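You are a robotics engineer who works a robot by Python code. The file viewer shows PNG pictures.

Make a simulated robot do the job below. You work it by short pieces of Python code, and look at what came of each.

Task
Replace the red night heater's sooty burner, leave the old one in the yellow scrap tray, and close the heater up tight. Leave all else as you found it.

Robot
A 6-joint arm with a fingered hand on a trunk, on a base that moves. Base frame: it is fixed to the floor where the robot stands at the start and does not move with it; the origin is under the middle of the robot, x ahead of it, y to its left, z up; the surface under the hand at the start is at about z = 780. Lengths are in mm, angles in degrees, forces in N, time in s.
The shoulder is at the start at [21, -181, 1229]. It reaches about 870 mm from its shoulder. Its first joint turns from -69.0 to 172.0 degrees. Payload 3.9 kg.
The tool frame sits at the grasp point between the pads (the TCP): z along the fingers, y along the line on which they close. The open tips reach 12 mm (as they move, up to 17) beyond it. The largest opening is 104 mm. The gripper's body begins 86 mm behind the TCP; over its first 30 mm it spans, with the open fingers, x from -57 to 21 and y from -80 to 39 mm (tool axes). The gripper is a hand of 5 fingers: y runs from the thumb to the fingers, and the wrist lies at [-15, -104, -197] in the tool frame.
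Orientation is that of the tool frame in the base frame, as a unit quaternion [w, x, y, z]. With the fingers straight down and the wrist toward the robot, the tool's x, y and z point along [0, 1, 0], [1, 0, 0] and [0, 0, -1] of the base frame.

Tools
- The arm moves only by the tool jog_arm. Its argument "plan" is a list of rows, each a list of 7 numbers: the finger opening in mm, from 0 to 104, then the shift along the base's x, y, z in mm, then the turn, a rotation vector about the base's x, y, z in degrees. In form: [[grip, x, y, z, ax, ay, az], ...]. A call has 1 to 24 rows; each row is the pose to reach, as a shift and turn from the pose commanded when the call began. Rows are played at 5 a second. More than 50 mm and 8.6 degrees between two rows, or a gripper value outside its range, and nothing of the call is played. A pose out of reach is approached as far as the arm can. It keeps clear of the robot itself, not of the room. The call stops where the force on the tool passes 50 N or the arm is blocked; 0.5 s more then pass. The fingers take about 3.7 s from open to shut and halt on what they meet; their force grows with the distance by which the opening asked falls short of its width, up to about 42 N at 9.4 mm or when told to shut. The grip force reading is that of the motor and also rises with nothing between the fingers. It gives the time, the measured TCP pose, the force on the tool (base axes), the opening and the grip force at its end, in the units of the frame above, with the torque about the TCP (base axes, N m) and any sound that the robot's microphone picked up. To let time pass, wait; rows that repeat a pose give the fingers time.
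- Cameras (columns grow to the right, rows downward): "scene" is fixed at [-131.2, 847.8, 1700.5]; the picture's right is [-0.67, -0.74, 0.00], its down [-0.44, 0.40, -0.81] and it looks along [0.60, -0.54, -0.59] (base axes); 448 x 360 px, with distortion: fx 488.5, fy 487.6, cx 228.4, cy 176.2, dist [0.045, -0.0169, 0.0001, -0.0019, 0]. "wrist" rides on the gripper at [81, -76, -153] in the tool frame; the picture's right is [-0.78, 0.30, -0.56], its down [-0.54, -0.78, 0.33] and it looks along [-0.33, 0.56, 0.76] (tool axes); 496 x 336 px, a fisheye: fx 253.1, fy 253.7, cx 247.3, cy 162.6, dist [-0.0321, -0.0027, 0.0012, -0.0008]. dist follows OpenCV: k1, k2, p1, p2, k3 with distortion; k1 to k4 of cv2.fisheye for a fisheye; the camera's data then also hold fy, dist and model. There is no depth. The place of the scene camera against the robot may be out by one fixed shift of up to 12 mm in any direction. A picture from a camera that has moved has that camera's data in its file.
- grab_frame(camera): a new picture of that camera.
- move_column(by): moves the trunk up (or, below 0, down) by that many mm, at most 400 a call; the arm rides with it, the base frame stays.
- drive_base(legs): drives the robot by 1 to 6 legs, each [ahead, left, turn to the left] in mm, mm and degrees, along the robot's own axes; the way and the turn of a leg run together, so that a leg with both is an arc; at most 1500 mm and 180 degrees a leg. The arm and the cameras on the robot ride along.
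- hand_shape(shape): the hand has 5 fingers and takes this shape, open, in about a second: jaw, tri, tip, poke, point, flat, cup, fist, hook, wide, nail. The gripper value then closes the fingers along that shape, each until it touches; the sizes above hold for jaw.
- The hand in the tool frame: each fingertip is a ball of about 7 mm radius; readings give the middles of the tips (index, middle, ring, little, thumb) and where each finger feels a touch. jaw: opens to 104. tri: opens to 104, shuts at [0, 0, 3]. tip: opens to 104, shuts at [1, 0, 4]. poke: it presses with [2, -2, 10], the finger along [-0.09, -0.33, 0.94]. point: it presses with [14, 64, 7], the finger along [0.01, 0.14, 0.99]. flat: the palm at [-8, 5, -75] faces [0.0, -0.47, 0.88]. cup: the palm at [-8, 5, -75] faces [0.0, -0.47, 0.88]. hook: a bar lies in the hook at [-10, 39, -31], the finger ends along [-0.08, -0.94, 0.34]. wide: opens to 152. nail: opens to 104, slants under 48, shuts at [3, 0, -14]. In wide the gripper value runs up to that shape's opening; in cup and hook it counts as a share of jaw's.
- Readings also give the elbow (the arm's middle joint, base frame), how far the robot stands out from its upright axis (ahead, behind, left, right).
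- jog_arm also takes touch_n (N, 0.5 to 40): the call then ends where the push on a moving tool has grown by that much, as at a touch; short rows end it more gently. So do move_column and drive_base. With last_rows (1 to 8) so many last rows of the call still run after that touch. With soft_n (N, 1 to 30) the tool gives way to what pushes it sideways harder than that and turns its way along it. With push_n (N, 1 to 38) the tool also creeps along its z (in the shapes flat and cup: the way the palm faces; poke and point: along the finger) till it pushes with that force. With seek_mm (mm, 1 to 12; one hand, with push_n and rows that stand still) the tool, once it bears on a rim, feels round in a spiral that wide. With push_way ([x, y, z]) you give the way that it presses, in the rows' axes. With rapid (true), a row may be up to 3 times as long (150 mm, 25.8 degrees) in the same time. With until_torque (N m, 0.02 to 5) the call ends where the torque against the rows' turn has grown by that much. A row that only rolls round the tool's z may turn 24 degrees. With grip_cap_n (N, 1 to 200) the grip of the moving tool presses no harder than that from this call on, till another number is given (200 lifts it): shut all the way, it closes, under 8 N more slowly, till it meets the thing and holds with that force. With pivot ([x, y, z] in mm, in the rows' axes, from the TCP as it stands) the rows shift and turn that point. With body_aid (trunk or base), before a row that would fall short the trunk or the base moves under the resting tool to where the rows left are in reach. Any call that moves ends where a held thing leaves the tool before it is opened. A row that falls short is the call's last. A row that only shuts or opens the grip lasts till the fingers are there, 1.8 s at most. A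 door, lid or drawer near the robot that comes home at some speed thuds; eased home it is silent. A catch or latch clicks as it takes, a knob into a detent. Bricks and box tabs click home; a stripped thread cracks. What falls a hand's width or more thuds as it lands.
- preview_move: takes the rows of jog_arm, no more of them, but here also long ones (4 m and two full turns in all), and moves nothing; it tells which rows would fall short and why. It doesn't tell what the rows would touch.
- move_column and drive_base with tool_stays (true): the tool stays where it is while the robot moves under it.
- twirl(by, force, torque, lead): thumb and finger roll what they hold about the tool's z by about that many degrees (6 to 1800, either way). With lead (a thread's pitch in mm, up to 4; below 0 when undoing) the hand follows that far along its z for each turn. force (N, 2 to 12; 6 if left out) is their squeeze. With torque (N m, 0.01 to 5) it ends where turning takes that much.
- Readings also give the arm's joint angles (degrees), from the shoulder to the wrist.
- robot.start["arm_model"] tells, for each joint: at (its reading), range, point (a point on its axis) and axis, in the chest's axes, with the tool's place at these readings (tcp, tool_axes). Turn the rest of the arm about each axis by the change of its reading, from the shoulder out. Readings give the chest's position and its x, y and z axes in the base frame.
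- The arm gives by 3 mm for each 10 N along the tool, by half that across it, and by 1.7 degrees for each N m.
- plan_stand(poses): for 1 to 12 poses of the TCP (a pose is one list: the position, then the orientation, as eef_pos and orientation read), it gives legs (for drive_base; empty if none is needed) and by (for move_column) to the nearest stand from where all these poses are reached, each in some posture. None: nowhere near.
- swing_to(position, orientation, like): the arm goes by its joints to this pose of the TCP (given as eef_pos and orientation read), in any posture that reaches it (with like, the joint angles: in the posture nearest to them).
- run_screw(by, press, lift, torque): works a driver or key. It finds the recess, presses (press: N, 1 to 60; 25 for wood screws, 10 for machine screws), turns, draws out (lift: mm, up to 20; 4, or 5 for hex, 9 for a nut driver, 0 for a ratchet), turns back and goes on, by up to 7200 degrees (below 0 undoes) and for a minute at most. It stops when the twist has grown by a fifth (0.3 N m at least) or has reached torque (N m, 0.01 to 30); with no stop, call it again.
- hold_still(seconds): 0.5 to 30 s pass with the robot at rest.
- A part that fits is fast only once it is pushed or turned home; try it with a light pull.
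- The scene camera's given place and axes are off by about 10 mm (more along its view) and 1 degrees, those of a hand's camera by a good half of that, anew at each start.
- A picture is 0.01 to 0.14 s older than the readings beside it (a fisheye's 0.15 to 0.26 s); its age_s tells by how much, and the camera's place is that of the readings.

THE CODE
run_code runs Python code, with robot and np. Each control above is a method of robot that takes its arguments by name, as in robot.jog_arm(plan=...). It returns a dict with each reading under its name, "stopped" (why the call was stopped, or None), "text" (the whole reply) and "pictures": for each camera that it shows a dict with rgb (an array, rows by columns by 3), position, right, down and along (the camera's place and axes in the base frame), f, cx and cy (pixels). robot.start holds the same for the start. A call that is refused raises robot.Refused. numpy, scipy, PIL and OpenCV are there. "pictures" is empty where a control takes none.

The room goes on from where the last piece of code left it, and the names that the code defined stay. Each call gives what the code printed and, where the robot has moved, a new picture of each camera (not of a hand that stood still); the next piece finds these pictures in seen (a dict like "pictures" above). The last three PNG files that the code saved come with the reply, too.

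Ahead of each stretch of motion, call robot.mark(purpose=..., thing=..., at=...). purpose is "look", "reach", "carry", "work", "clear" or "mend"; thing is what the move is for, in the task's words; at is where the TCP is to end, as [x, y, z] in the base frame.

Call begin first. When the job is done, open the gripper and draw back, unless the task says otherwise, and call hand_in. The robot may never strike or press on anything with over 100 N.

Request:
begin()

```text
The code runs in /workdir/runs/start0.
time: 0.0
eef_pos: [480.7, -310.9, 1065.1]
orientation: [0.0, 0.707, 0.707, 0.001]
force: [0.2, -0.7, -0.5]
wrist_torque: [0.0, 0.01, 0.02]
gripper_width: 103.7
grasp_force: 0.0
shape: jaw
fingertips: [[6.5, 58.3, 2.8], [-10.8, 59.4, 4.2], [-28.0, 58.6, 0.6], [-43.5, 57.1, -19.0], [-0.3, -58.8, 2.3]]
joint angles: [-18.0, 129.3, 0.0, 128.1, 58.9, -29.3, 78.7]
elbow: [124.3, -440.5, 1414.1]
trunk travel left (down, up): [-334.0, 123.0]
robot x, y, heading: [-1.4, 2.7, 0.0]
stands out: [556.0, 284.0, 284.0, 523.0]
chest position: [-17.1, -4.2, 1230.0]
chest axes: [[0.9991, 0.0001, -0.0422], [0.0, 1.0, 0.0034], [0.0422, -0.0034, 0.9991]]
at 0 s; pictures: scene, wrist
```

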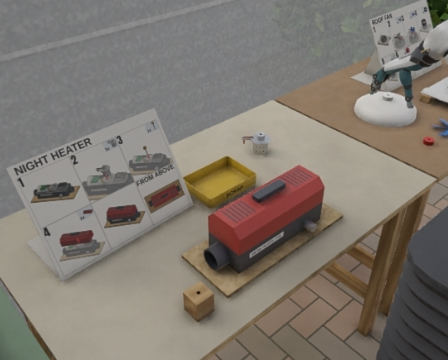

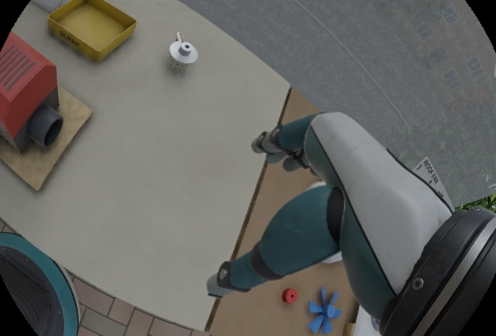

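```python
from PIL import Image
import cv2
print(robot.start.keys())
for k,v in robot.start.items():
    if k!='pictures': print(k, v)
for c,p in robot.start['pictures'].items():
    print(c,{k:v for k,v in p.items() if k!='rgb'})
def crop(p,box,s,name):
    im=Image.fromarray(p['rgb'] if isinstance(p,dict) else p).crop(box)
    im=im.resize((int(im.width*s),int(im.height*s)),Image.LANCZOS); im.save(name)
S=robot.start['pictures']['scene']; W=robot.start['pictures']['wrist']
crop(S,(0,100,210,290),6,'a.png')
crop(S,(170,120,360,330),5,'b.png')
crop(W,(0,0,496,336),2.5,'c.png')
```

```text
dict_keys(['stopped', 'text', 'time', 'eef_pos', 'orientation', 'force', 'wrist_torque', 'gripper_width', 'grasp_force', 'shape', 'fingertips', 'joint angles', 'elbow', 'trunk travel left (down, up)', 'robot x, y, heading', 'stands out', 'chest position', 'chest axes', 'pictures', 'arm_model'])
stopped None
text time: 0.0
eef_pos: [480.7, -310.9, 1065.1]
orientation: [0.0, 0.707, 0.707, 0.001]
force: [0.2, -0.7, -0.5]
wrist_torque: [0.0, 0.01, 0.02]
gripper_width: 103.7
grasp_force: 0.0
shape: jaw
fingertips: [[6.5, 58.3, 2.8], [-10.8, 59.4, 4.2], [-28.0, 58.6, 0.6], [-43.5, 57.1, -19.0], [-0.3, -58.8, 2.3]]
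joint angles: [-18.0, 129.3, 0.0, 128.1, 58.9, -29.3, 78.7]
elbow: [124.3, -440.5, 1414.1]
trunk travel left (down, up): [-334.0, 123.0]
robot x, y, heading: [-1.4, 2.7, 0.0]
stands out: [556.0, 284.0, 284.0, 523.0]
chest position: [-17.1, -4.2, 1230.0]
chest axes: [[0.9991, 0.0001, -0.0422], [0.0, 1.0, 0.0034], [0.0422, -0.0034, 0.9991]]
time 0.0
eef_pos [480.7, -310.9, 1065.1]
orientation [0.0, 0.707, 0.707, 0.001]
force [0.2, -0.7, -0.5]
wrist_torque [0.0, 0.01, 0.02]
gripper_width 103.7
grasp_force 0.0
shape jaw
fingertips [[6.5, 58.3, 2.8], [-10.8, 59.4, 4.2], [-28.0, 58.6, 0.6], [-43.5, 57.1, -19.0], [-0.3, -58.8, 2.3]]
joint angles [-18.0, 129.3, 0.0, 128.1, 58.9, -29.3, 78.7]
elbow [124.3, -440.5, 1414.1]
trunk travel left (down, up) [-334.0, 123.0]
robot x, y, heading [-1.4, 2.7, 0.0]
stands out [556.0, 284.0, 284.0, 523.0]
chest position [-17.1, -4.2, 1230.0]
chest axes [[0.9991, 0.0001, -0.0422], [0.0, 1.0, 0.0034], [0.0422, -0.0034, 0.9991]]
arm_model {'at': [-17.99, 129.26, 0.0, 128.12, 58.92, -29.26, 78.67], 'range': [[-66.0, 170.0], [-23.0, 147.0], [0.0, 0.0], [2.0, 144.0], [-164.0, 164.0], [-115.0, 115.0], [-172.0, 172.0]], 'point': [[39.0, -107.5, 1.4], [39.0, -177.2, 1.6], [58.3, -253.8, 61.7], [131.9, -432.8, 192.6], [214.9, -404.8, 141.4], [391.1, -318.7, 53.0], [426.1, -318.9, 10.5]], 'axis': [[-0.0001, -1.0, 0.0034], [-0.9514, 0.0012, 0.3081], [0.0, 0.0, 0.0], [0.2386, 0.6353, 0.7344], [0.6282, 0.4758, -0.6157], [0.7574, -0.193, 0.6237], [0.635, -0.0045, -0.7725]], 'slides': [False, False, False, False, False, False, False], 'tcp': [503.8, -304.8, -139.7], 'tool_axes': [[0.0001, 1.0, -0.0057], [0.9991, 0.0001, 0.0422], [0.0422, -0.0057, -0.9991]]}
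scene {'position': array([-131.2,  847.8, 1700.5]), 'right': array([-0.6722, -0.7404,  0.    ]), 'down': array([-0.4381,  0.3978, -0.8061]), 'along': array([ 0.5968, -0.5419, -0.5917]), 'f': 488.5, 'cx': 228.4, 'cy': 176.2, 'fy': 487.6, 'dist': array([ 0.045 , -0.0169,  0.0001, -0.0019,  0.    ]), 'model': 'radial', 'age_s': 0.099}
wrist {'position': array([ 403.8, -231.8, 1219.6]), 'right': array([ 0.2967, -0.7765,  0.5558]), 'down': array([-0.7769, -0.5347, -0.3323]), 'along': array([ 0.5552, -0.3333, -0.762 ]), 'f': 253.1, 'cx': 247.3, 'cy': 162.6, 'fy': 253.7, 'dist': array([-0.0321, -0.0027,  0.0012, -0.0008]), 'model': 'fisheye', 'age_s': 0.207}
at 0 s; pictures: a.png, b.png, c.png
```

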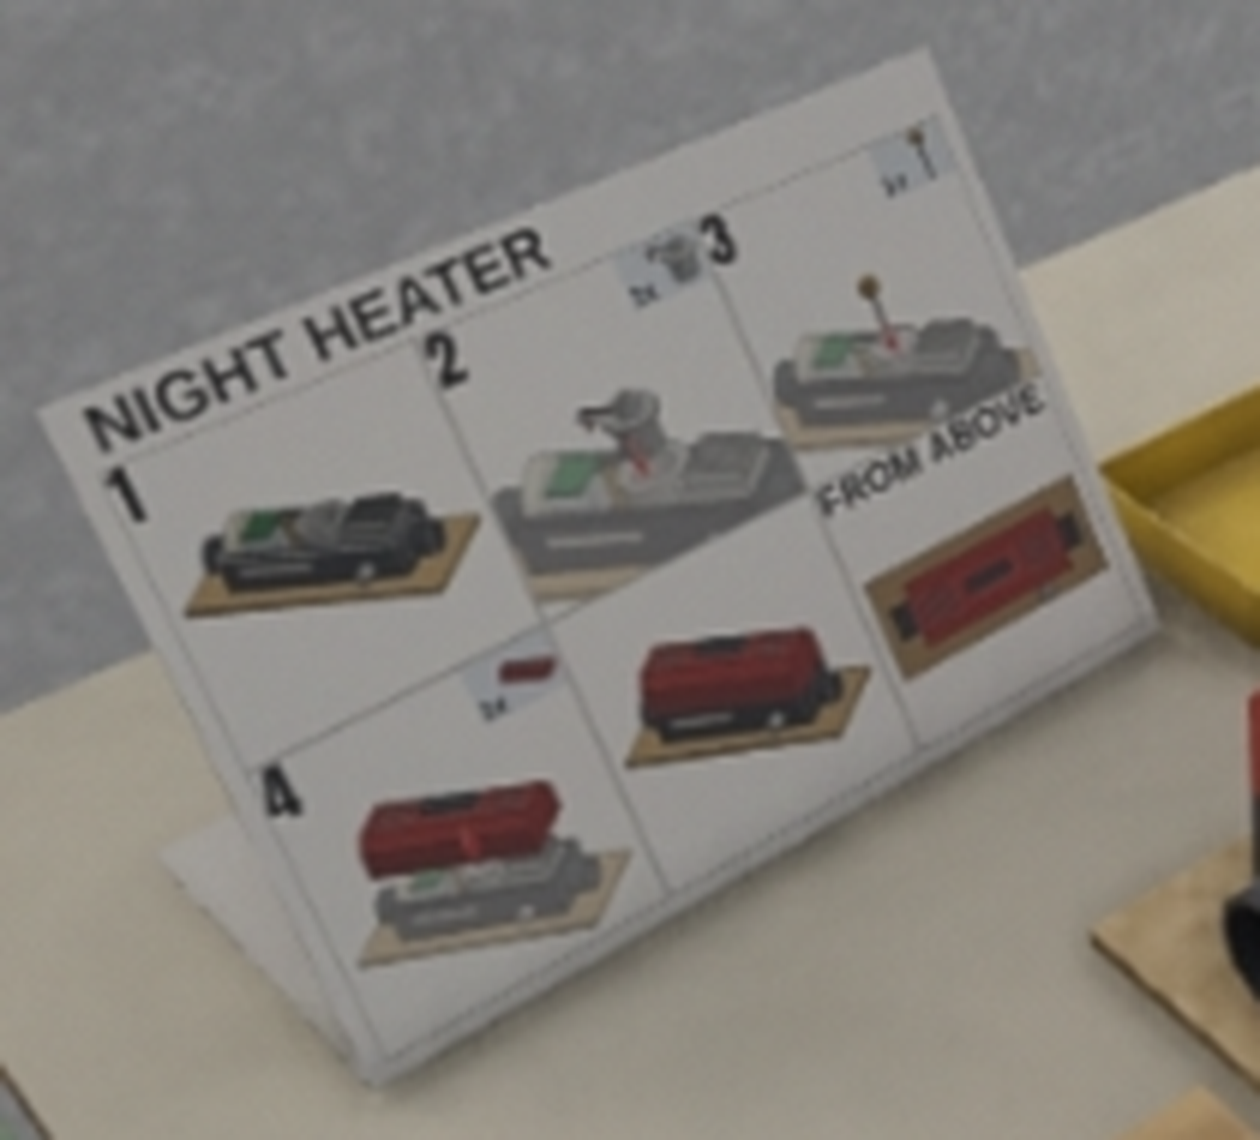

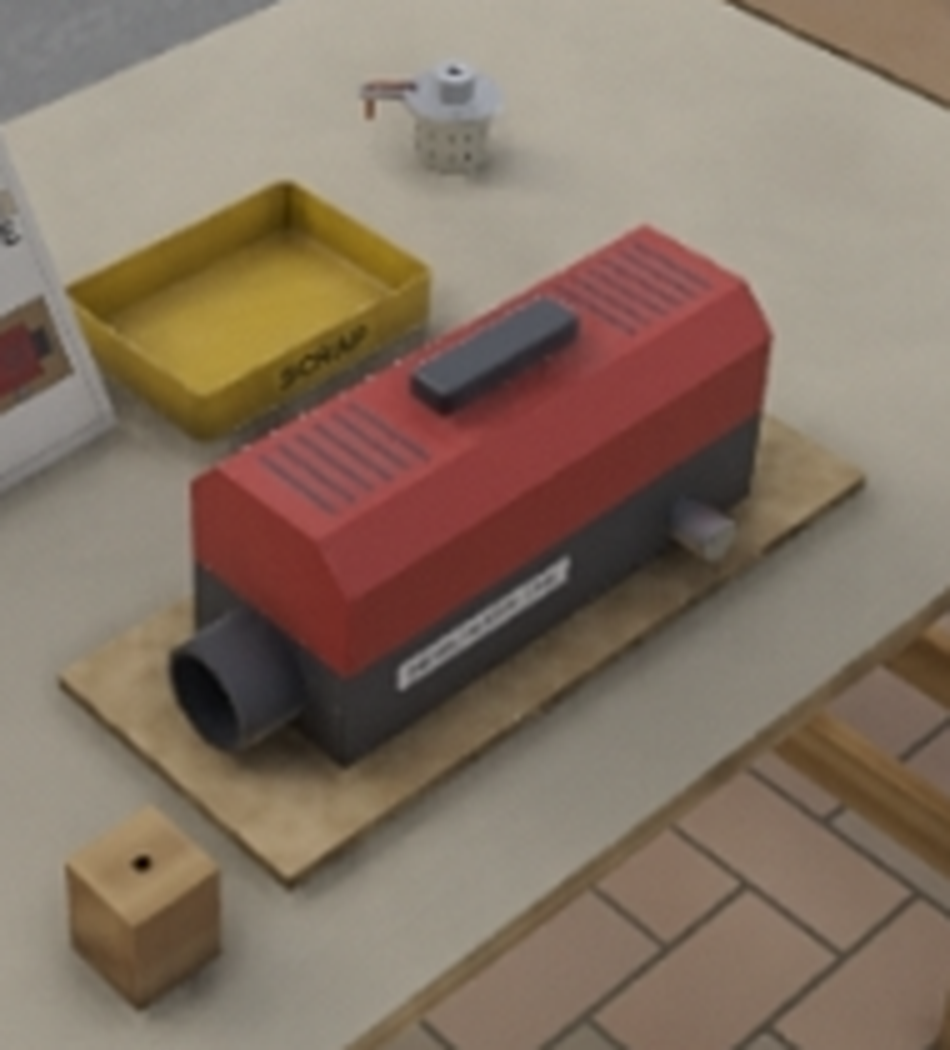

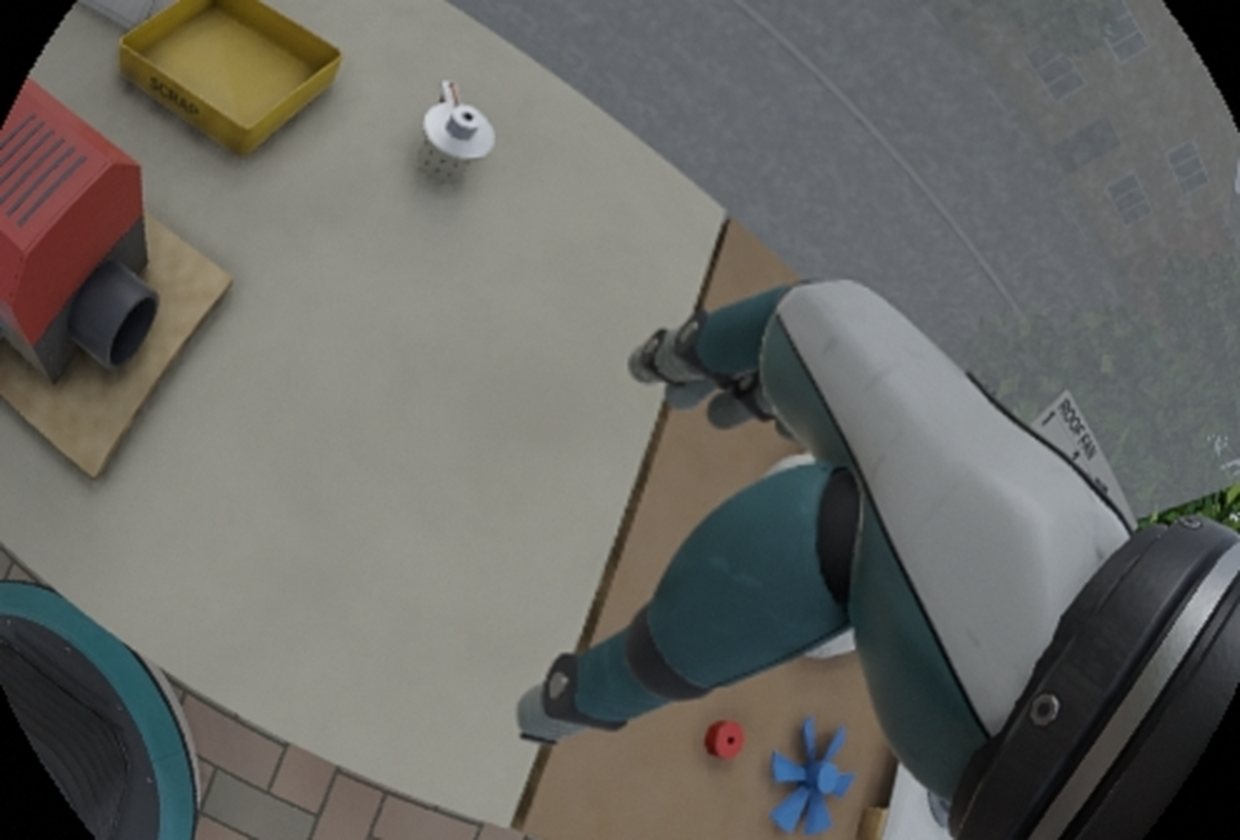

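```python
from scipy.spatial.transform import Rotation as Rot
def avg(cam,n=8):
    ims=[]
    for i in range(n):
        r=robot.grab_frame(camera=cam); p=r['pictures'][cam]; ims.append(p['rgb'].astype(float))
    p=dict(p); p['rgb']=np.clip(np.mean(ims,0)+.5,0,255).astype(np.uint8); return p
def KD(p):
    return np.array([[p['f'],0,p['cx']],[0,p['fy'],p['cy']],[0,0,1.]]), np.array(p['dist'],float)
def Rc(p):
    M=np.array([p['right'],p['down'],p['along']],float).T
    u,s,vt=np.linalg.svd(M); return u@vt
def ray(p,u,v):
    K,D=KD(p); pt=np.array([[[u,v]]],float)
    if p['model']=='fisheye': x=cv2.fisheye.undistortPoints(pt,K,D)[0,0]
    else: x=cv2.undistortPoints(pt,K,D)[0,0]
    d=Rc(p)@np.array([x[0],x[1],1]); return np.array(p['position'],float), d/np.linalg.norm(d)
def onz(p,u,v,z):
    o,d=ray(p,u,v); return o+d*(z-o[2])/d[2]
def proj(p,X):
    X=np.atleast_2d(np.array(X,float)); K,D=KD(p)
    c=(X-p['position'])@Rc(p)
    if p['model']=='fisheye':
        r=np.hypot(c[:,0],c[:,1]); th=np.arctan2(r,c[:,2]); td=th*(1+D[0]*th**2+D[1]*th**4+D[2]*th**6+D[3]*th**8)
        return np.stack([K[0,0]*td*c[:,0]/r+K[0,2],K[1,1]*td*c[:,1]/r+K[1,2]],1)
    return cv2.projectPoints(c.reshape(-1,1,3),np.zeros(3),np.zeros(3),K,D)[0].reshape(-1,2)
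def tri(obs):
    A=np.zeros((3,3));b=np.zeros(3);rs=[]
    for p,u,v in obs:
        o,d=ray(p,u,v); M=np.eye(3)-np.outer(d,d); A+=M;b+=M@o;rs.append((o,M))
    X=np.linalg.solve(A,b); return X,[round(float(np.linalg.norm(M@(X-o))),1) for o,M in rs]
np.set_printoptions(precision=1,suppress=True)
from PIL import ImageDraw
def gcrop(p,box,s,name,step=10,pts=None,gain=1.0):
    a=p['rgb'] if isinstance(p,dict) else p
    a=np.clip(255*(a/255.)**(1/gain),0,255).astype(np.uint8)
    im=Image.fromarray(a).crop(box); im=im.resize((int(im.width*s),int(im.height*s)),Image.BICUBIC)
    d=ImageDraw.Draw(im)
    for x in range((box[0]//step+1)*step,box[2],step):
        X=(x-box[0]+.5)*s; d.line([X,0,X,8],fill='cyan'); d.text((X+2,8),str(x),fill='cyan')
        for y in range((box[1]//step+1)*step,box[3],step):
            Y=(y-box[1]+.5)*s; d.ellipse([X-1,Y-1,X+1,Y+1],fill='cyan')
    for y in range((box[1]//step+1)*step,box[3],step):
        Y=(y-box[1]+.5)*s; d.line([0,Y,8,Y],fill='cyan'); d.text((10,Y-4),str(y),fill='cyan')
    if pts is not None:
        for u,v in pts:
            X=(u-box[0]+.5)*s;Y=(v-box[1]+.5)*s; d.ellipse([X-1.5,Y-1.5,X+1.5,Y+1.5],fill='lime')
    im.save(name)
S0=avg('scene',10); W0=avg('wrist',10)
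r=robot.grab_frame(camera='scene'); print(r['text'])
crop(S0,(70,115,180,210),11,'a.png')
gcrop(S0,(175,155,350,325),7,'b.png')
gcrop(W0,(0,0,210,200),6,'c.png')
```

```text
taken
at 0 s; pictures: a.png, b.png, c.png
```

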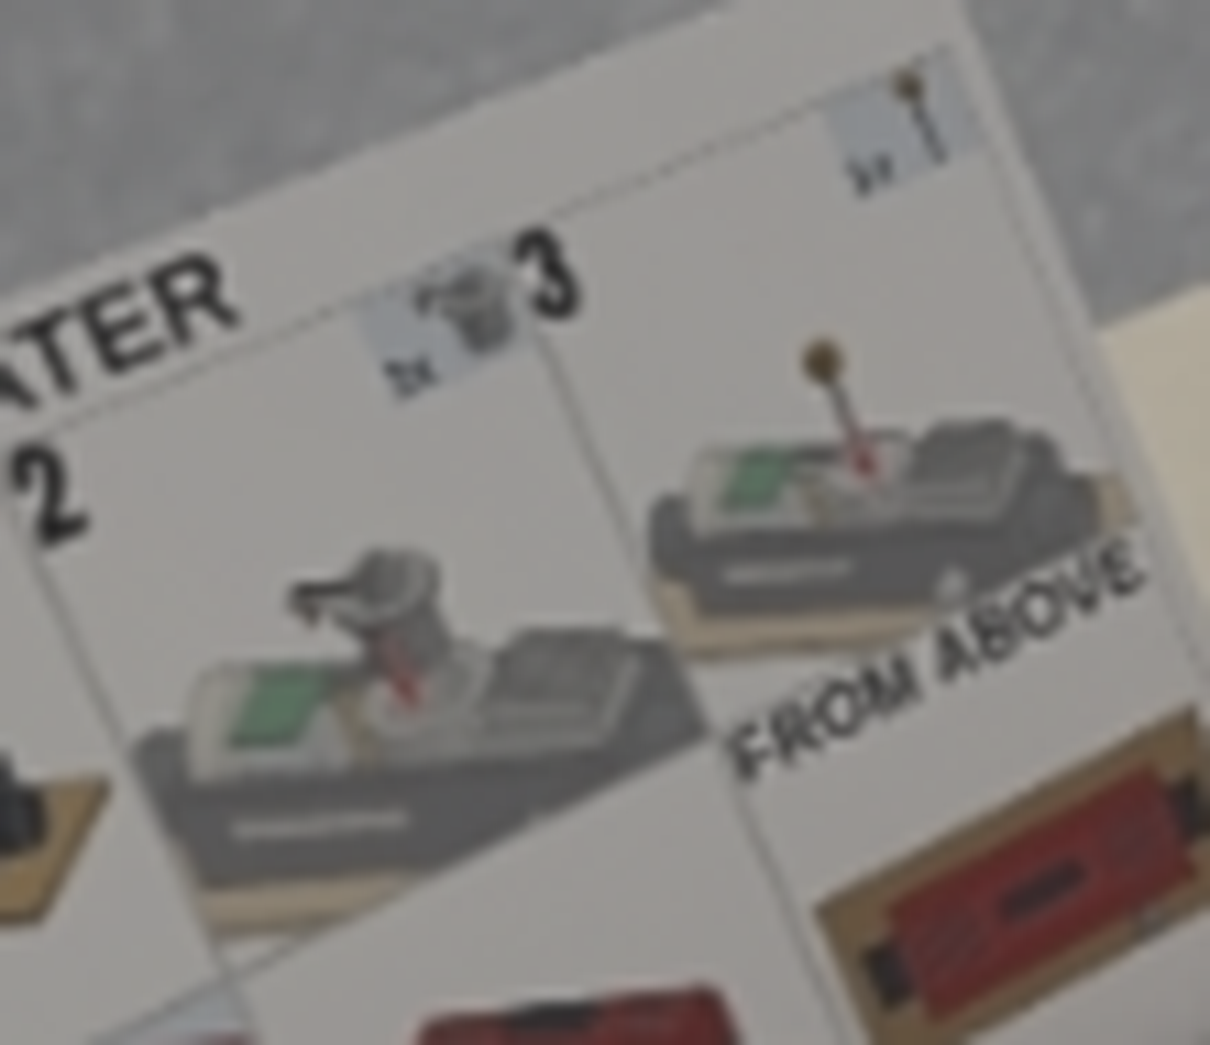

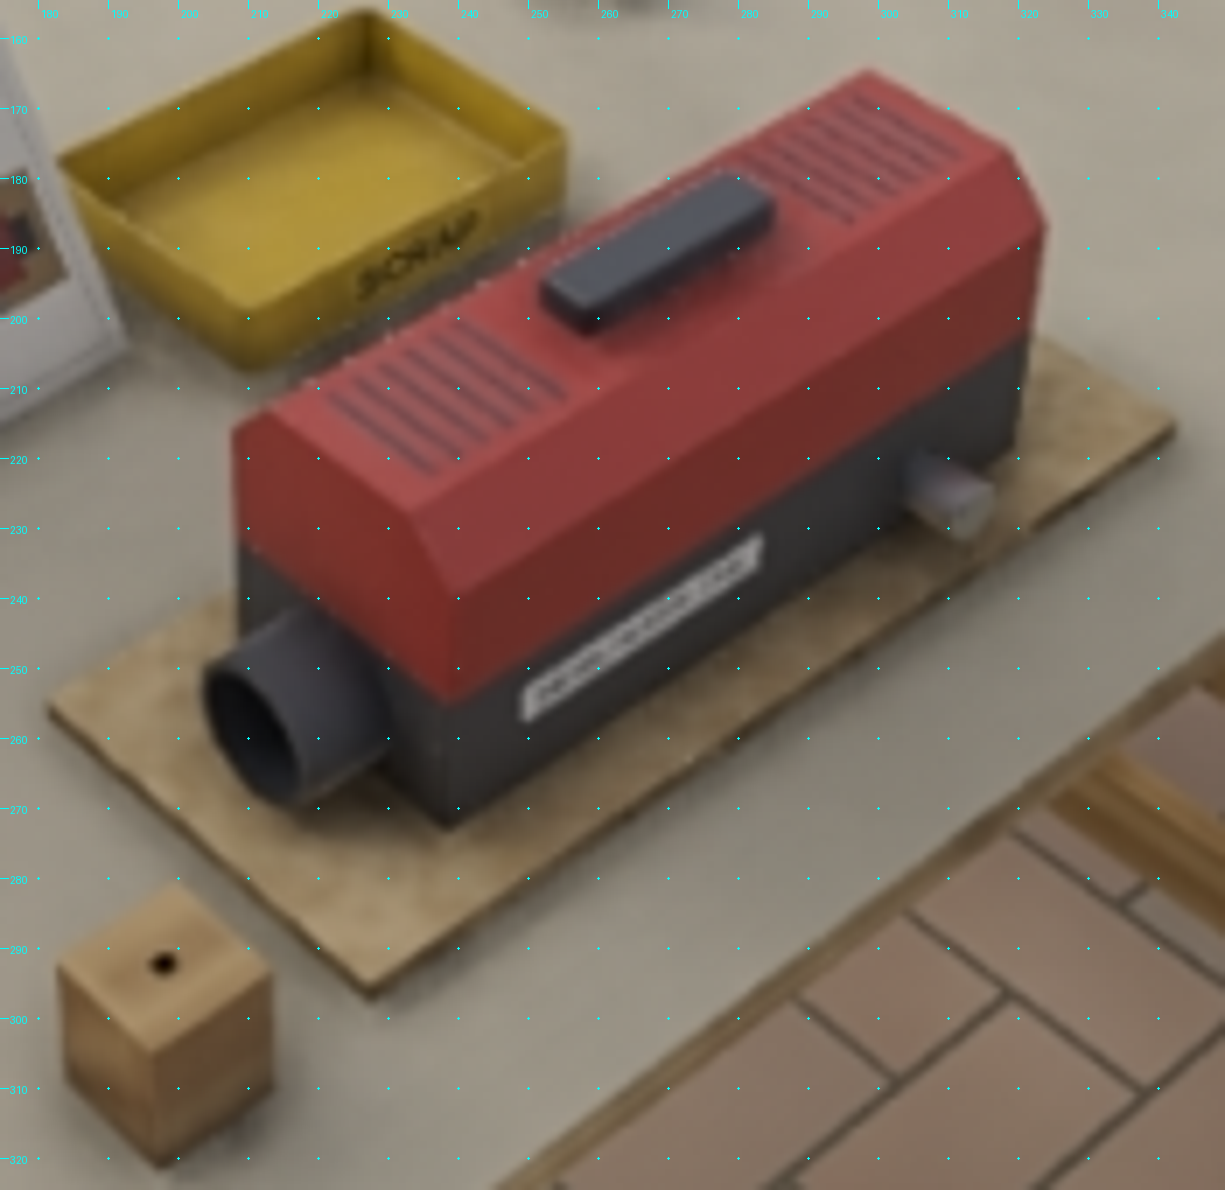

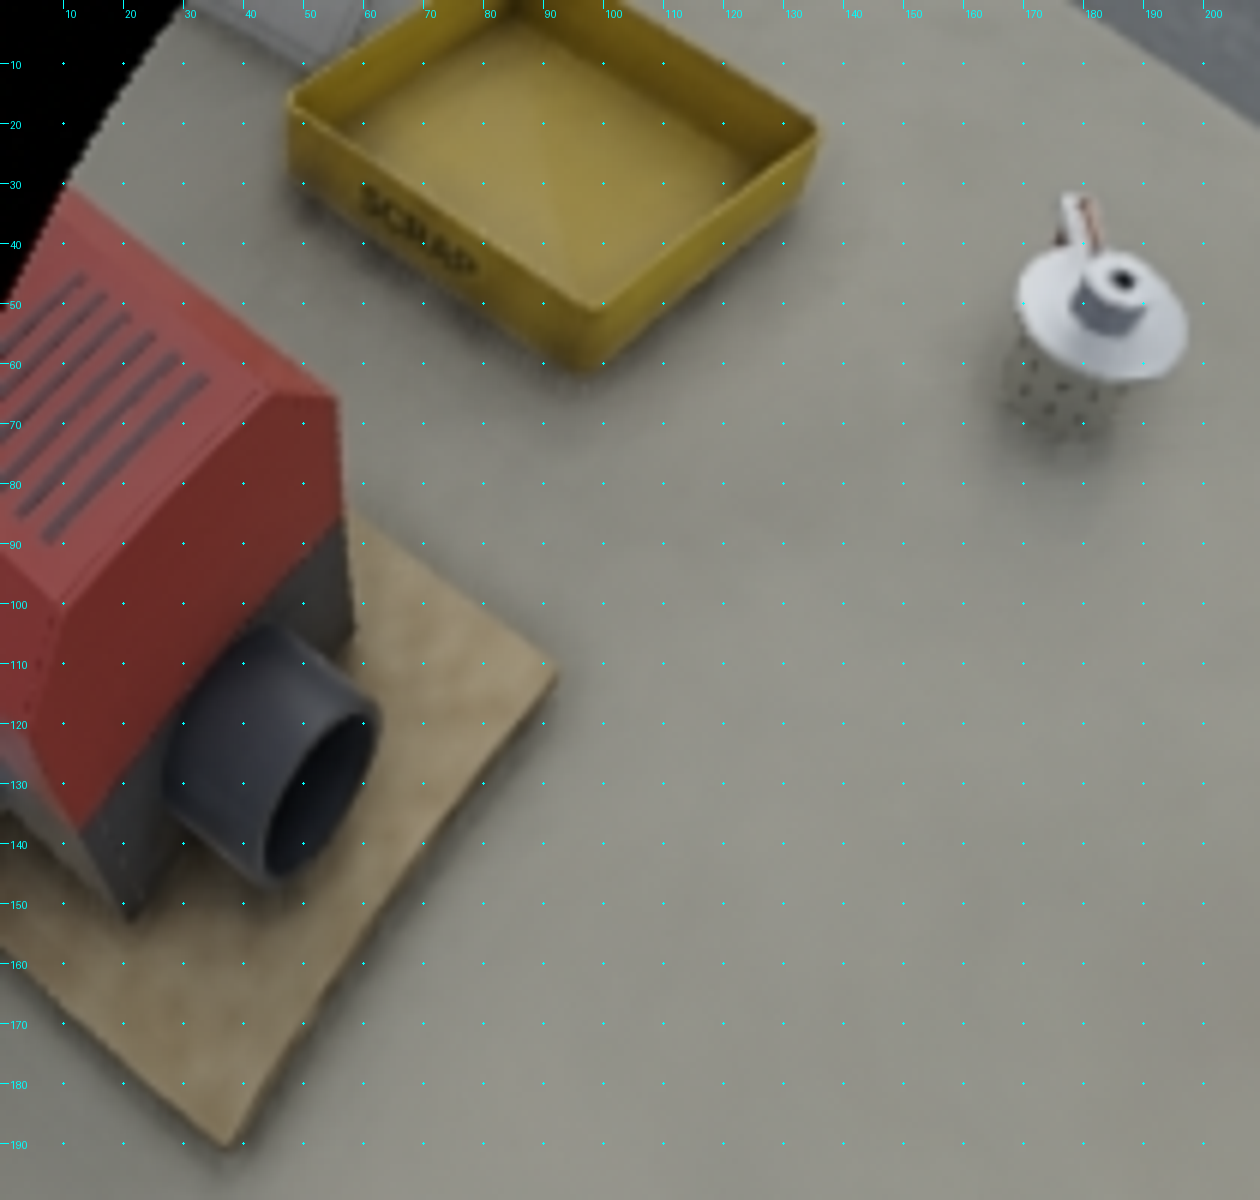

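```python
sc=lambda X,Y:(175+X/7-.5,155+Y/7-.5)
wc=lambda X,Y:(X/6-.5,Y/6-.5)
F={'board_nr':((1177,423),(228,1150)),'top_fr':((868,68),(270,392)),'top_nr':((1008,148),(62,607)),'sh_nr':((1047,222),(28,745)),'cb_nr':((1030,330),(78,830)),'bb_nr':((1014,445),(130,922)),'tray_nr':((567,135),(595,308)),'tray_fr':((365,8),(820,128)),'tray_nl':((245,312),(288,100))}
for k,(a,b) in F.items(): print(k,*tri([(S0,*sc(*a)),(W0,*wc(*b))]))
print('burner',*tri([(S0,170+454/5-.5,120+71/5-.5),(W0,*wc(1122,280))]))
for k,a,z in [('board nl',(370,990),786),('board fl',(47,707),786),('board nr',(1177,423),786),('block bottom',(160,1168),780),('block hole',(163,963),840),('table edge',(500,1185),780),('table edge',(1220,635),780)]:
    print(k,onz(S0,*sc(*a),z))
for uv in [(274,100),(436,179),(0,220),(193,204),(62,280),(27,242),(50,359)]: print(uv,onz(S0,*uv,780))
print(onz(W0,*wc(228,1150),786),onz(W0,*wc(560,672),786))
gcrop(S0,(235,120,285,165),20,'a.png',step=5)
gcrop(W0,(155,25,205,80),18,'b.png',step=5)
```

```text
board_nr [429.6 -94.4 796.1] [1.9, 1.9]
top_fr [551.6 -30.2 937.5] [0.7, 0.7]
top_nr [481.6 -29.5 937.2] [0.9, 0.9]
sh_nr [459.9 -30.8 913. ] [0.3, 0.3]
cb_nr [460.8 -28.9 861.7] [1.9, 1.9]
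bb_nr [461.  -29.7 802.1] [1.8, 1.8]
tray_nr [703.5 -19.7 830. ] [2.0, 2.0]
tray_fr [832.9 -18.8 832.8] [2.1, 2.1]
tray_nl [705.3 162.1 828.7] [1.7, 1.7]
burner [ 824.  -160.7  860.4] [1.9, 1.9]
board nl [437.7 334.4 786. ]
board fl [616.1 334.  786. ]
board nr [ 433.8 -105.2  786. ]
block bottom [433.3 429.8 780. ]
block hole [456.9 406.5 840. ]
table edge [354.6 353.2 780. ]
table edge [351.1 -23.5 780. ]
(274, 100) [1059.2 -482.   780. ]
(436, 179) [ 347.5 -468.4  780. ]
(0, 220) [1074.   619.6  780. ]
(193, 204) [764.6 175.7 780. ]
(62, 280) [752.2 596.6 780. ]
(27, 242) [938.1 602.3 780. ]
(50, 359) [568.5 715.6 780. ]
[432.  -90.3 786. ] [614. -89. 786.]
at 0 s; pictures: a.png, b.png
```

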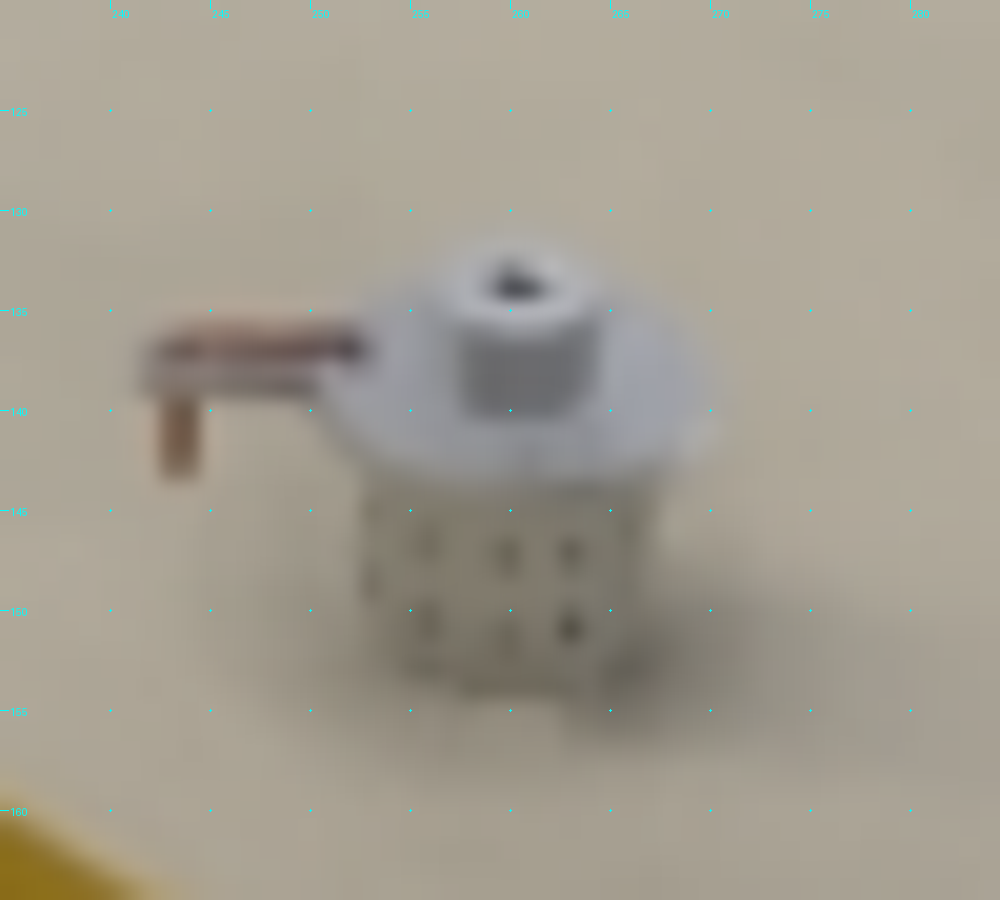

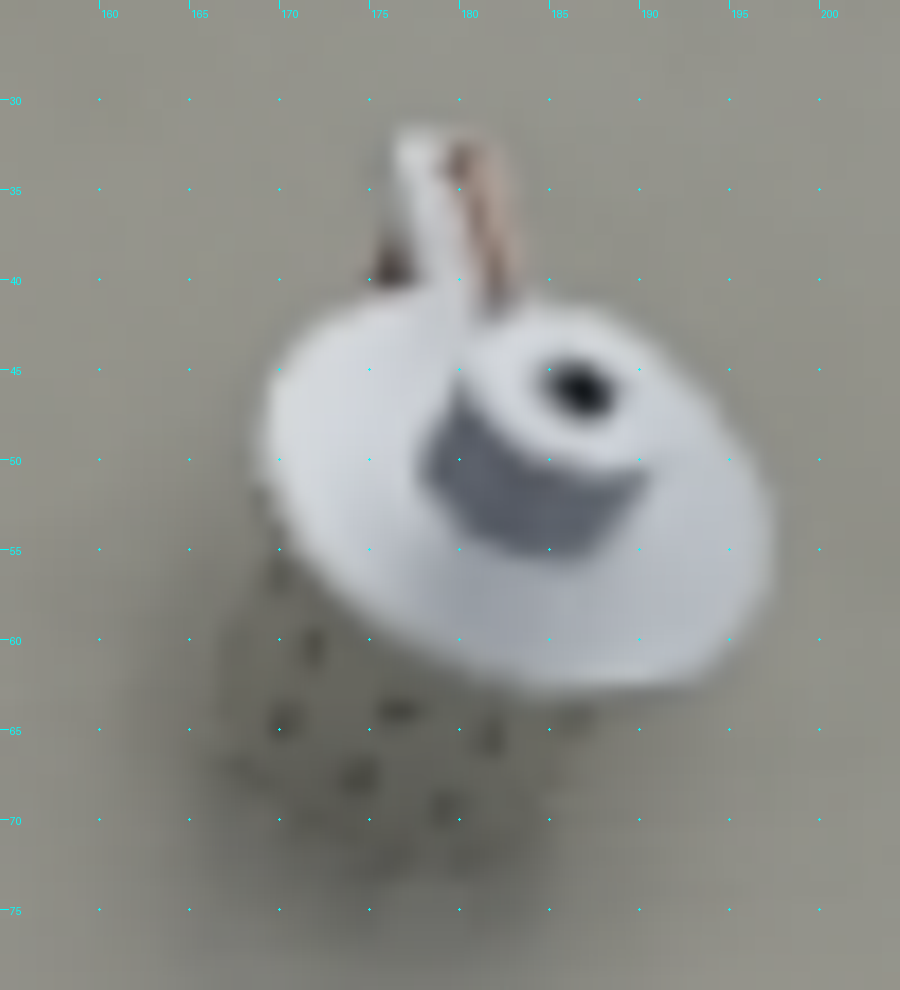

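```python
def onx(p,u,v,x):
    o,d=ray(p,u,v); return o+d*(x-o[0])/d[0]
print('handle',onx(S0,*sc(657,240),517.5))
for a in [(540,280),(725,168),(775,200),(587,312)]: print(onz(S0,*sc(*a),960))
for a in [(268,408),(410,515),(868,68),(1008,148)]: print(onz(S0,*sc(*a),937))
R0=np.array([[0,1,0],[1,0,0],[0,0,-1.]]).T
def Ry(yaw): return Rot.from_euler('z',yaw,degrees=True).as_matrix()@R0
def quat(R):
    q=Rot.from_matrix(R).as_quat(); return [q[3],q[0],q[1],q[2]]
def Rq(q): return Rot.from_quat([q[1],q[2],q[3],q[0]]).as_matrix()
P={'handle':(518,120,945,0),'lift':(518,120,1050,0),'down':(520,-290,870,0),'pin':(518,120,880,45),'block':(457,406,870,45),'tray':(768,70,850,30),'new':(824,-160,845,0)}
for k,v in P.items():
    print(k,robot.plan_stand(poses=[list(v[:3])+quat(Ry(v[3]))])['text'])
print(robot.plan_stand(poses=[list(v[:3])+quat(Ry(v[3])) for v in P.values()]))
print('pipe',tri([(S0,243,137),(W0,180.5,33)]),tri([(S0,243.5,143),(W0,176,40)]), tri([(S0,260.3,133.8),(W0,186.7,46.1)]))
print('fan',onz(S0,356,111,790),onz(S0,385,125,790),onz(S0,416,112,790))
print('table right edge', onz(W0,290,87,780),onz(W0,205,331,780))
```

```text
handle [517.5 123.7 951.5]
[521.7 178.5 960. ]
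[523.3  82.7 960. ]
[498.   83.6 960. ]
[498.1 178.9 960. ]
[554.1 276.  937. ]
[481.7 276.8 937. ]
[551.1 -30.4 937. ]
[480.6 -29.4 937. ]
handle legs: [[-75.0, 0.0, 0.0], [0.0, 0.0, 15.0]]
by: 0.0
lift legs: [[-75.0, 0.0, 0.0], [0.0, 0.0, 15.0]]
by: 0.0
down legs: []
by: 0.0
pin legs: [[0.0, 150.0, 0.0]]
by: 0.0
block legs: [[0.0, 0.0, 60.0]]
by: 0.0
tray legs: [[150.0, 150.0, 0.0]]
by: -100.0
new legs: [[150.0, 0.0, 0.0]]
by: -200.0
{'stopped': None, 'text': 'legs: None\nby: None', 'legs': None, 'by': None, 'pictures': {}}
pipe (array([ 868. , -123.6,  844.2]), [3.1, 3.1]) (array([ 864.6, -123.2,  821.9]), [2.9, 2.9]) (array([ 824.3, -160.9,  860.1]), [2.2, 2.2])
fan [ 771.4 -633.7  790. ] [ 636.5 -623.9  790. ] [ 612.8 -794.7  790. ]
table right edge [1070.2 -470.   780. ] [ 352.2 -465.3  780. ]
at 0 s; pictures: scene, wrist
```

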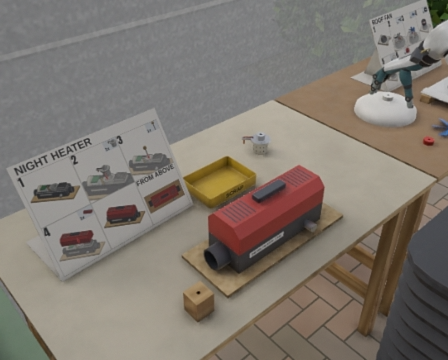

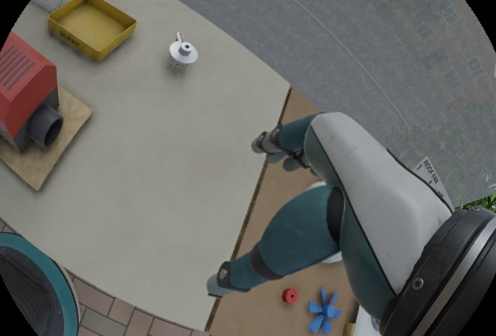

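```python
gcrop(S0,(300,160,448,360),6,'a.png',gain=1.5)
gcrop(W0,(0,200,220,336),5,'b.png',gain=1.5)
for uv in [(384,335),(386,310),(398,275),(408,250),(420,228),(440,208),(447,200)]:
    o,d=ray(S0,*uv); t=-(o[:2]@d[:2])/(d[:2]@d[:2]); X=o+t*d; print(uv,X,np.hypot(*X[:2]))
AM=robot.start['arm_model']
idx=[0,1,3,4,5,6]
q0=np.array(AM['at']); PT=np.array(AM['point']); AX=np.array(AM['axis']); RG=np.array(AM['range'])
def rod(a,t):
    a=a/np.linalg.norm(a); K=np.array([[0,-a[2],a[1]],[a[2],0,-a[0]],[-a[1],a[0],0]]); return np.eye(3)+np.sin(t)*K+(1-np.cos(t))*K@K
def fk(q):
    R=np.eye(3);t=np.zeros(3);pts={}
    for j,i in enumerate(idx):
        pts[i]=R@PT[i]+t
        r=rod(AX[i],np.radians(q[j]-q0[i])); t=t+R@(PT[i]-r@PT[i]); R=R@r
    return R@np.array(AM['tcp'])+t, R@np.array(AM['tool_axes']).T, pts
from scipy.optimize import least_squares
CP=np.array(robot.start['chest position']); CA=np.array(robot.start['chest axes']).T
def ik(pos,R,base=(0,0,0),dz=0,qi=None):
    Rz=Rot.from_euler('z',base[2],degrees=True).as_matrix()
    cp=Rz@CP+np.array([base[0],base[1],dz]); ca=Rz@CA
    p=ca.T@(np.array(pos)-cp); Rr=ca.T@R
    def f(q):
        a,b,_=fk(q); return np.r_[a-p,200*Rot.from_matrix(b@Rr.T).as_rotvec()]
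    s=least_squares(f,q0[idx] if qi is None else qi,bounds=(RG[idx,0],RG[idx,1]),max_nfev=60)
    pts=fk(s.x)[2]
    return s.x,np.linalg.norm(s.fun),ca@pts[3]+cp
for k,v in P.items(): print(k,*ik(v[:3],Ry(v[3])))
cur=np.array(robot.start['eef_pos'])
for k,v in P.items():
    print(k,robot.preview_move(plan=[[60,*(np.array(v[:3])-cur),0,0,v[3]]])['text'])
```

```text
(384, 335) [163.2  61.1 665.2] 174.2751875655421
(386, 310) [173.   67.5 756.8] 185.72768549075548
(398, 275) [170.   65.4 878.2] 182.1312850087982
(408, 250) [165.8  62.7 957. ] 177.2328259736703
(420, 228) [ 157.4   57.5 1022.4] 167.59044533138646
(440, 208) [ 136.7   45.6 1081.9] 144.0800883915852
(447, 200) [ 130.2   42.3 1104.1] 136.92220421735888
handle [-44.3 147.  136.4 -32.8 -45.8 172. ] 266.5061235541993 [ 244.4 -361.6 1398.1]
lift [-28.9 147.  140.7 -26.4 -37.8 172. ] 254.37352027273627 [ 191.6 -361.6 1451.1]
down [-59.1 143.7 100.1 -16.7 -17.7 160. ] 2.767516969206711e-13 [ 270.7 -377.1 1330.5]
pin [-52.1 147.  127.   88.   45.7  10.8] 293.8914523073952 [ 265.2 -361.6 1366.3]
block [-54.7 147.  141.1 -60.4 -55.9 163. ] 497.2854846976368 [ 271.1 -361.6 1355.3]
tray [-57.8 147.  100.3  81.5  46.1  38.4] 388.65215383160813 [ 277.6 -361.6 1341.6]
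new [-66.  147.   74.2  67.3  32.3  86.7] 285.0306080549435 [ 291.  -361.6 1303.9]
handle would fall short: row 1 (row 1: joint 2 at its end (1 is at the shoulder); short by 363.0 mm and 0.0 degrees; no clear posture reaches the last pose from here; it does with the base 0.0 mm ahead and 300.0 to the left; with body_aid the robot looks for a place from which the rows are in reach)
fingertips at the last pose, as now bent (base frame): [[575.0, 126.0, 944.0], [576.0, 109.0, 943.0], [576.0, 92.0, 947.0], [574.0, 77.0, 966.0], [458.0, 120.0, 945.0]]
lift would fall short: row 1 (row 1: joint 2 at its end (1 is at the shoulder); short by 356.0 mm and 0.0 degrees; no clear posture reaches the last pose from here; it does with the base 0.0 mm ahead and 300.0 to the left; with body_aid the robot looks for a place from which the rows are in reach)
fingertips at the last pose, as now bent (base frame): [[575.0, 126.0, 1049.0], [576.0, 109.0, 1048.0], [576.0, 92.0, 1052.0], [574.0, 77.0, 1071.0], [458.0, 120.0, 1050.0]]
down every row is in reach
fingertips at the last pose, as now bent (base frame): [[577.0, -284.0, 869.0], [578.0, -301.0, 868.0], [578.0, -318.0, 872.0], [576.0, -333.0, 891.0], [460.0, -290.0, 870.0]]
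pin would fall short: row 1 (row 1: joint 2 at its end (1 is at the shoulder); short by 354.0 mm and 34.0 degrees; no clear posture reaches the last pose from here; it does with the base 0.0 mm ahead and 200.0 to the left; it does with the tool turned by [21.0, 21.0, 0.0] degrees about the base axes; with body_aid the robot looks for a place from which the rows are in reach)
fingertips at the last pose, as now bent (base frame): [[554.0, 166.0, 879.0], [566.0, 154.0, 878.0], [578.0, 142.0, 882.0], [588.0, 130.0, 901.0], [475.0, 79.0, 880.0]]
block would fall short: row 1 (row 1: joint 2 at its end (1 is at the shoulder); short by 637.0 mm and 38.0 degrees; no clear posture reaches the last pose from here; it does with the base 0.0 mm ahead and 450.0 to the left; with body_aid the robot looks for a place from which the rows are in reach)
fingertips at the last pose, as now bent (base frame): [[493.0, 452.0, 869.0], [505.0, 440.0, 868.0], [517.0, 428.0, 872.0], [527.0, 416.0, 891.0], [414.0, 365.0, 870.0]]
tray would fall short: row 1 (row 1: joint 2 at its end (1 is at the shoulder); short by 437.0 mm and 25.0 degrees; the last pose is in reach with the trunk moved by -200.0 mm; with body_aid the robot looks for a place from which the rows are in reach)
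fingertips at the last pose, as now bent (base frame): [[814.0, 105.0, 849.0], [824.0, 90.0, 848.0], [832.0, 76.0, 852.0], [838.0, 62.0, 871.0], [716.0, 41.0, 850.0]]
new would fall short: row 1 (row 1: joint 2 at its end (1 is at the shoulder); short by 339.0 mm and 0.0 degrees; the last pose is in reach with the trunk moved by -200.0 mm; with body_aid the robot looks for a place from which the rows are in reach)
fingertips at the last pose, as now bent (base frame): [[881.0, -154.0, 844.0], [882.0, -171.0, 843.0], [882.0, -188.0, 847.0], [880.0, -203.0, 866.0], [764.0, -160.0, 845.0]]
at 0 s; pictures: scene, wrist, a.png, b.png
```

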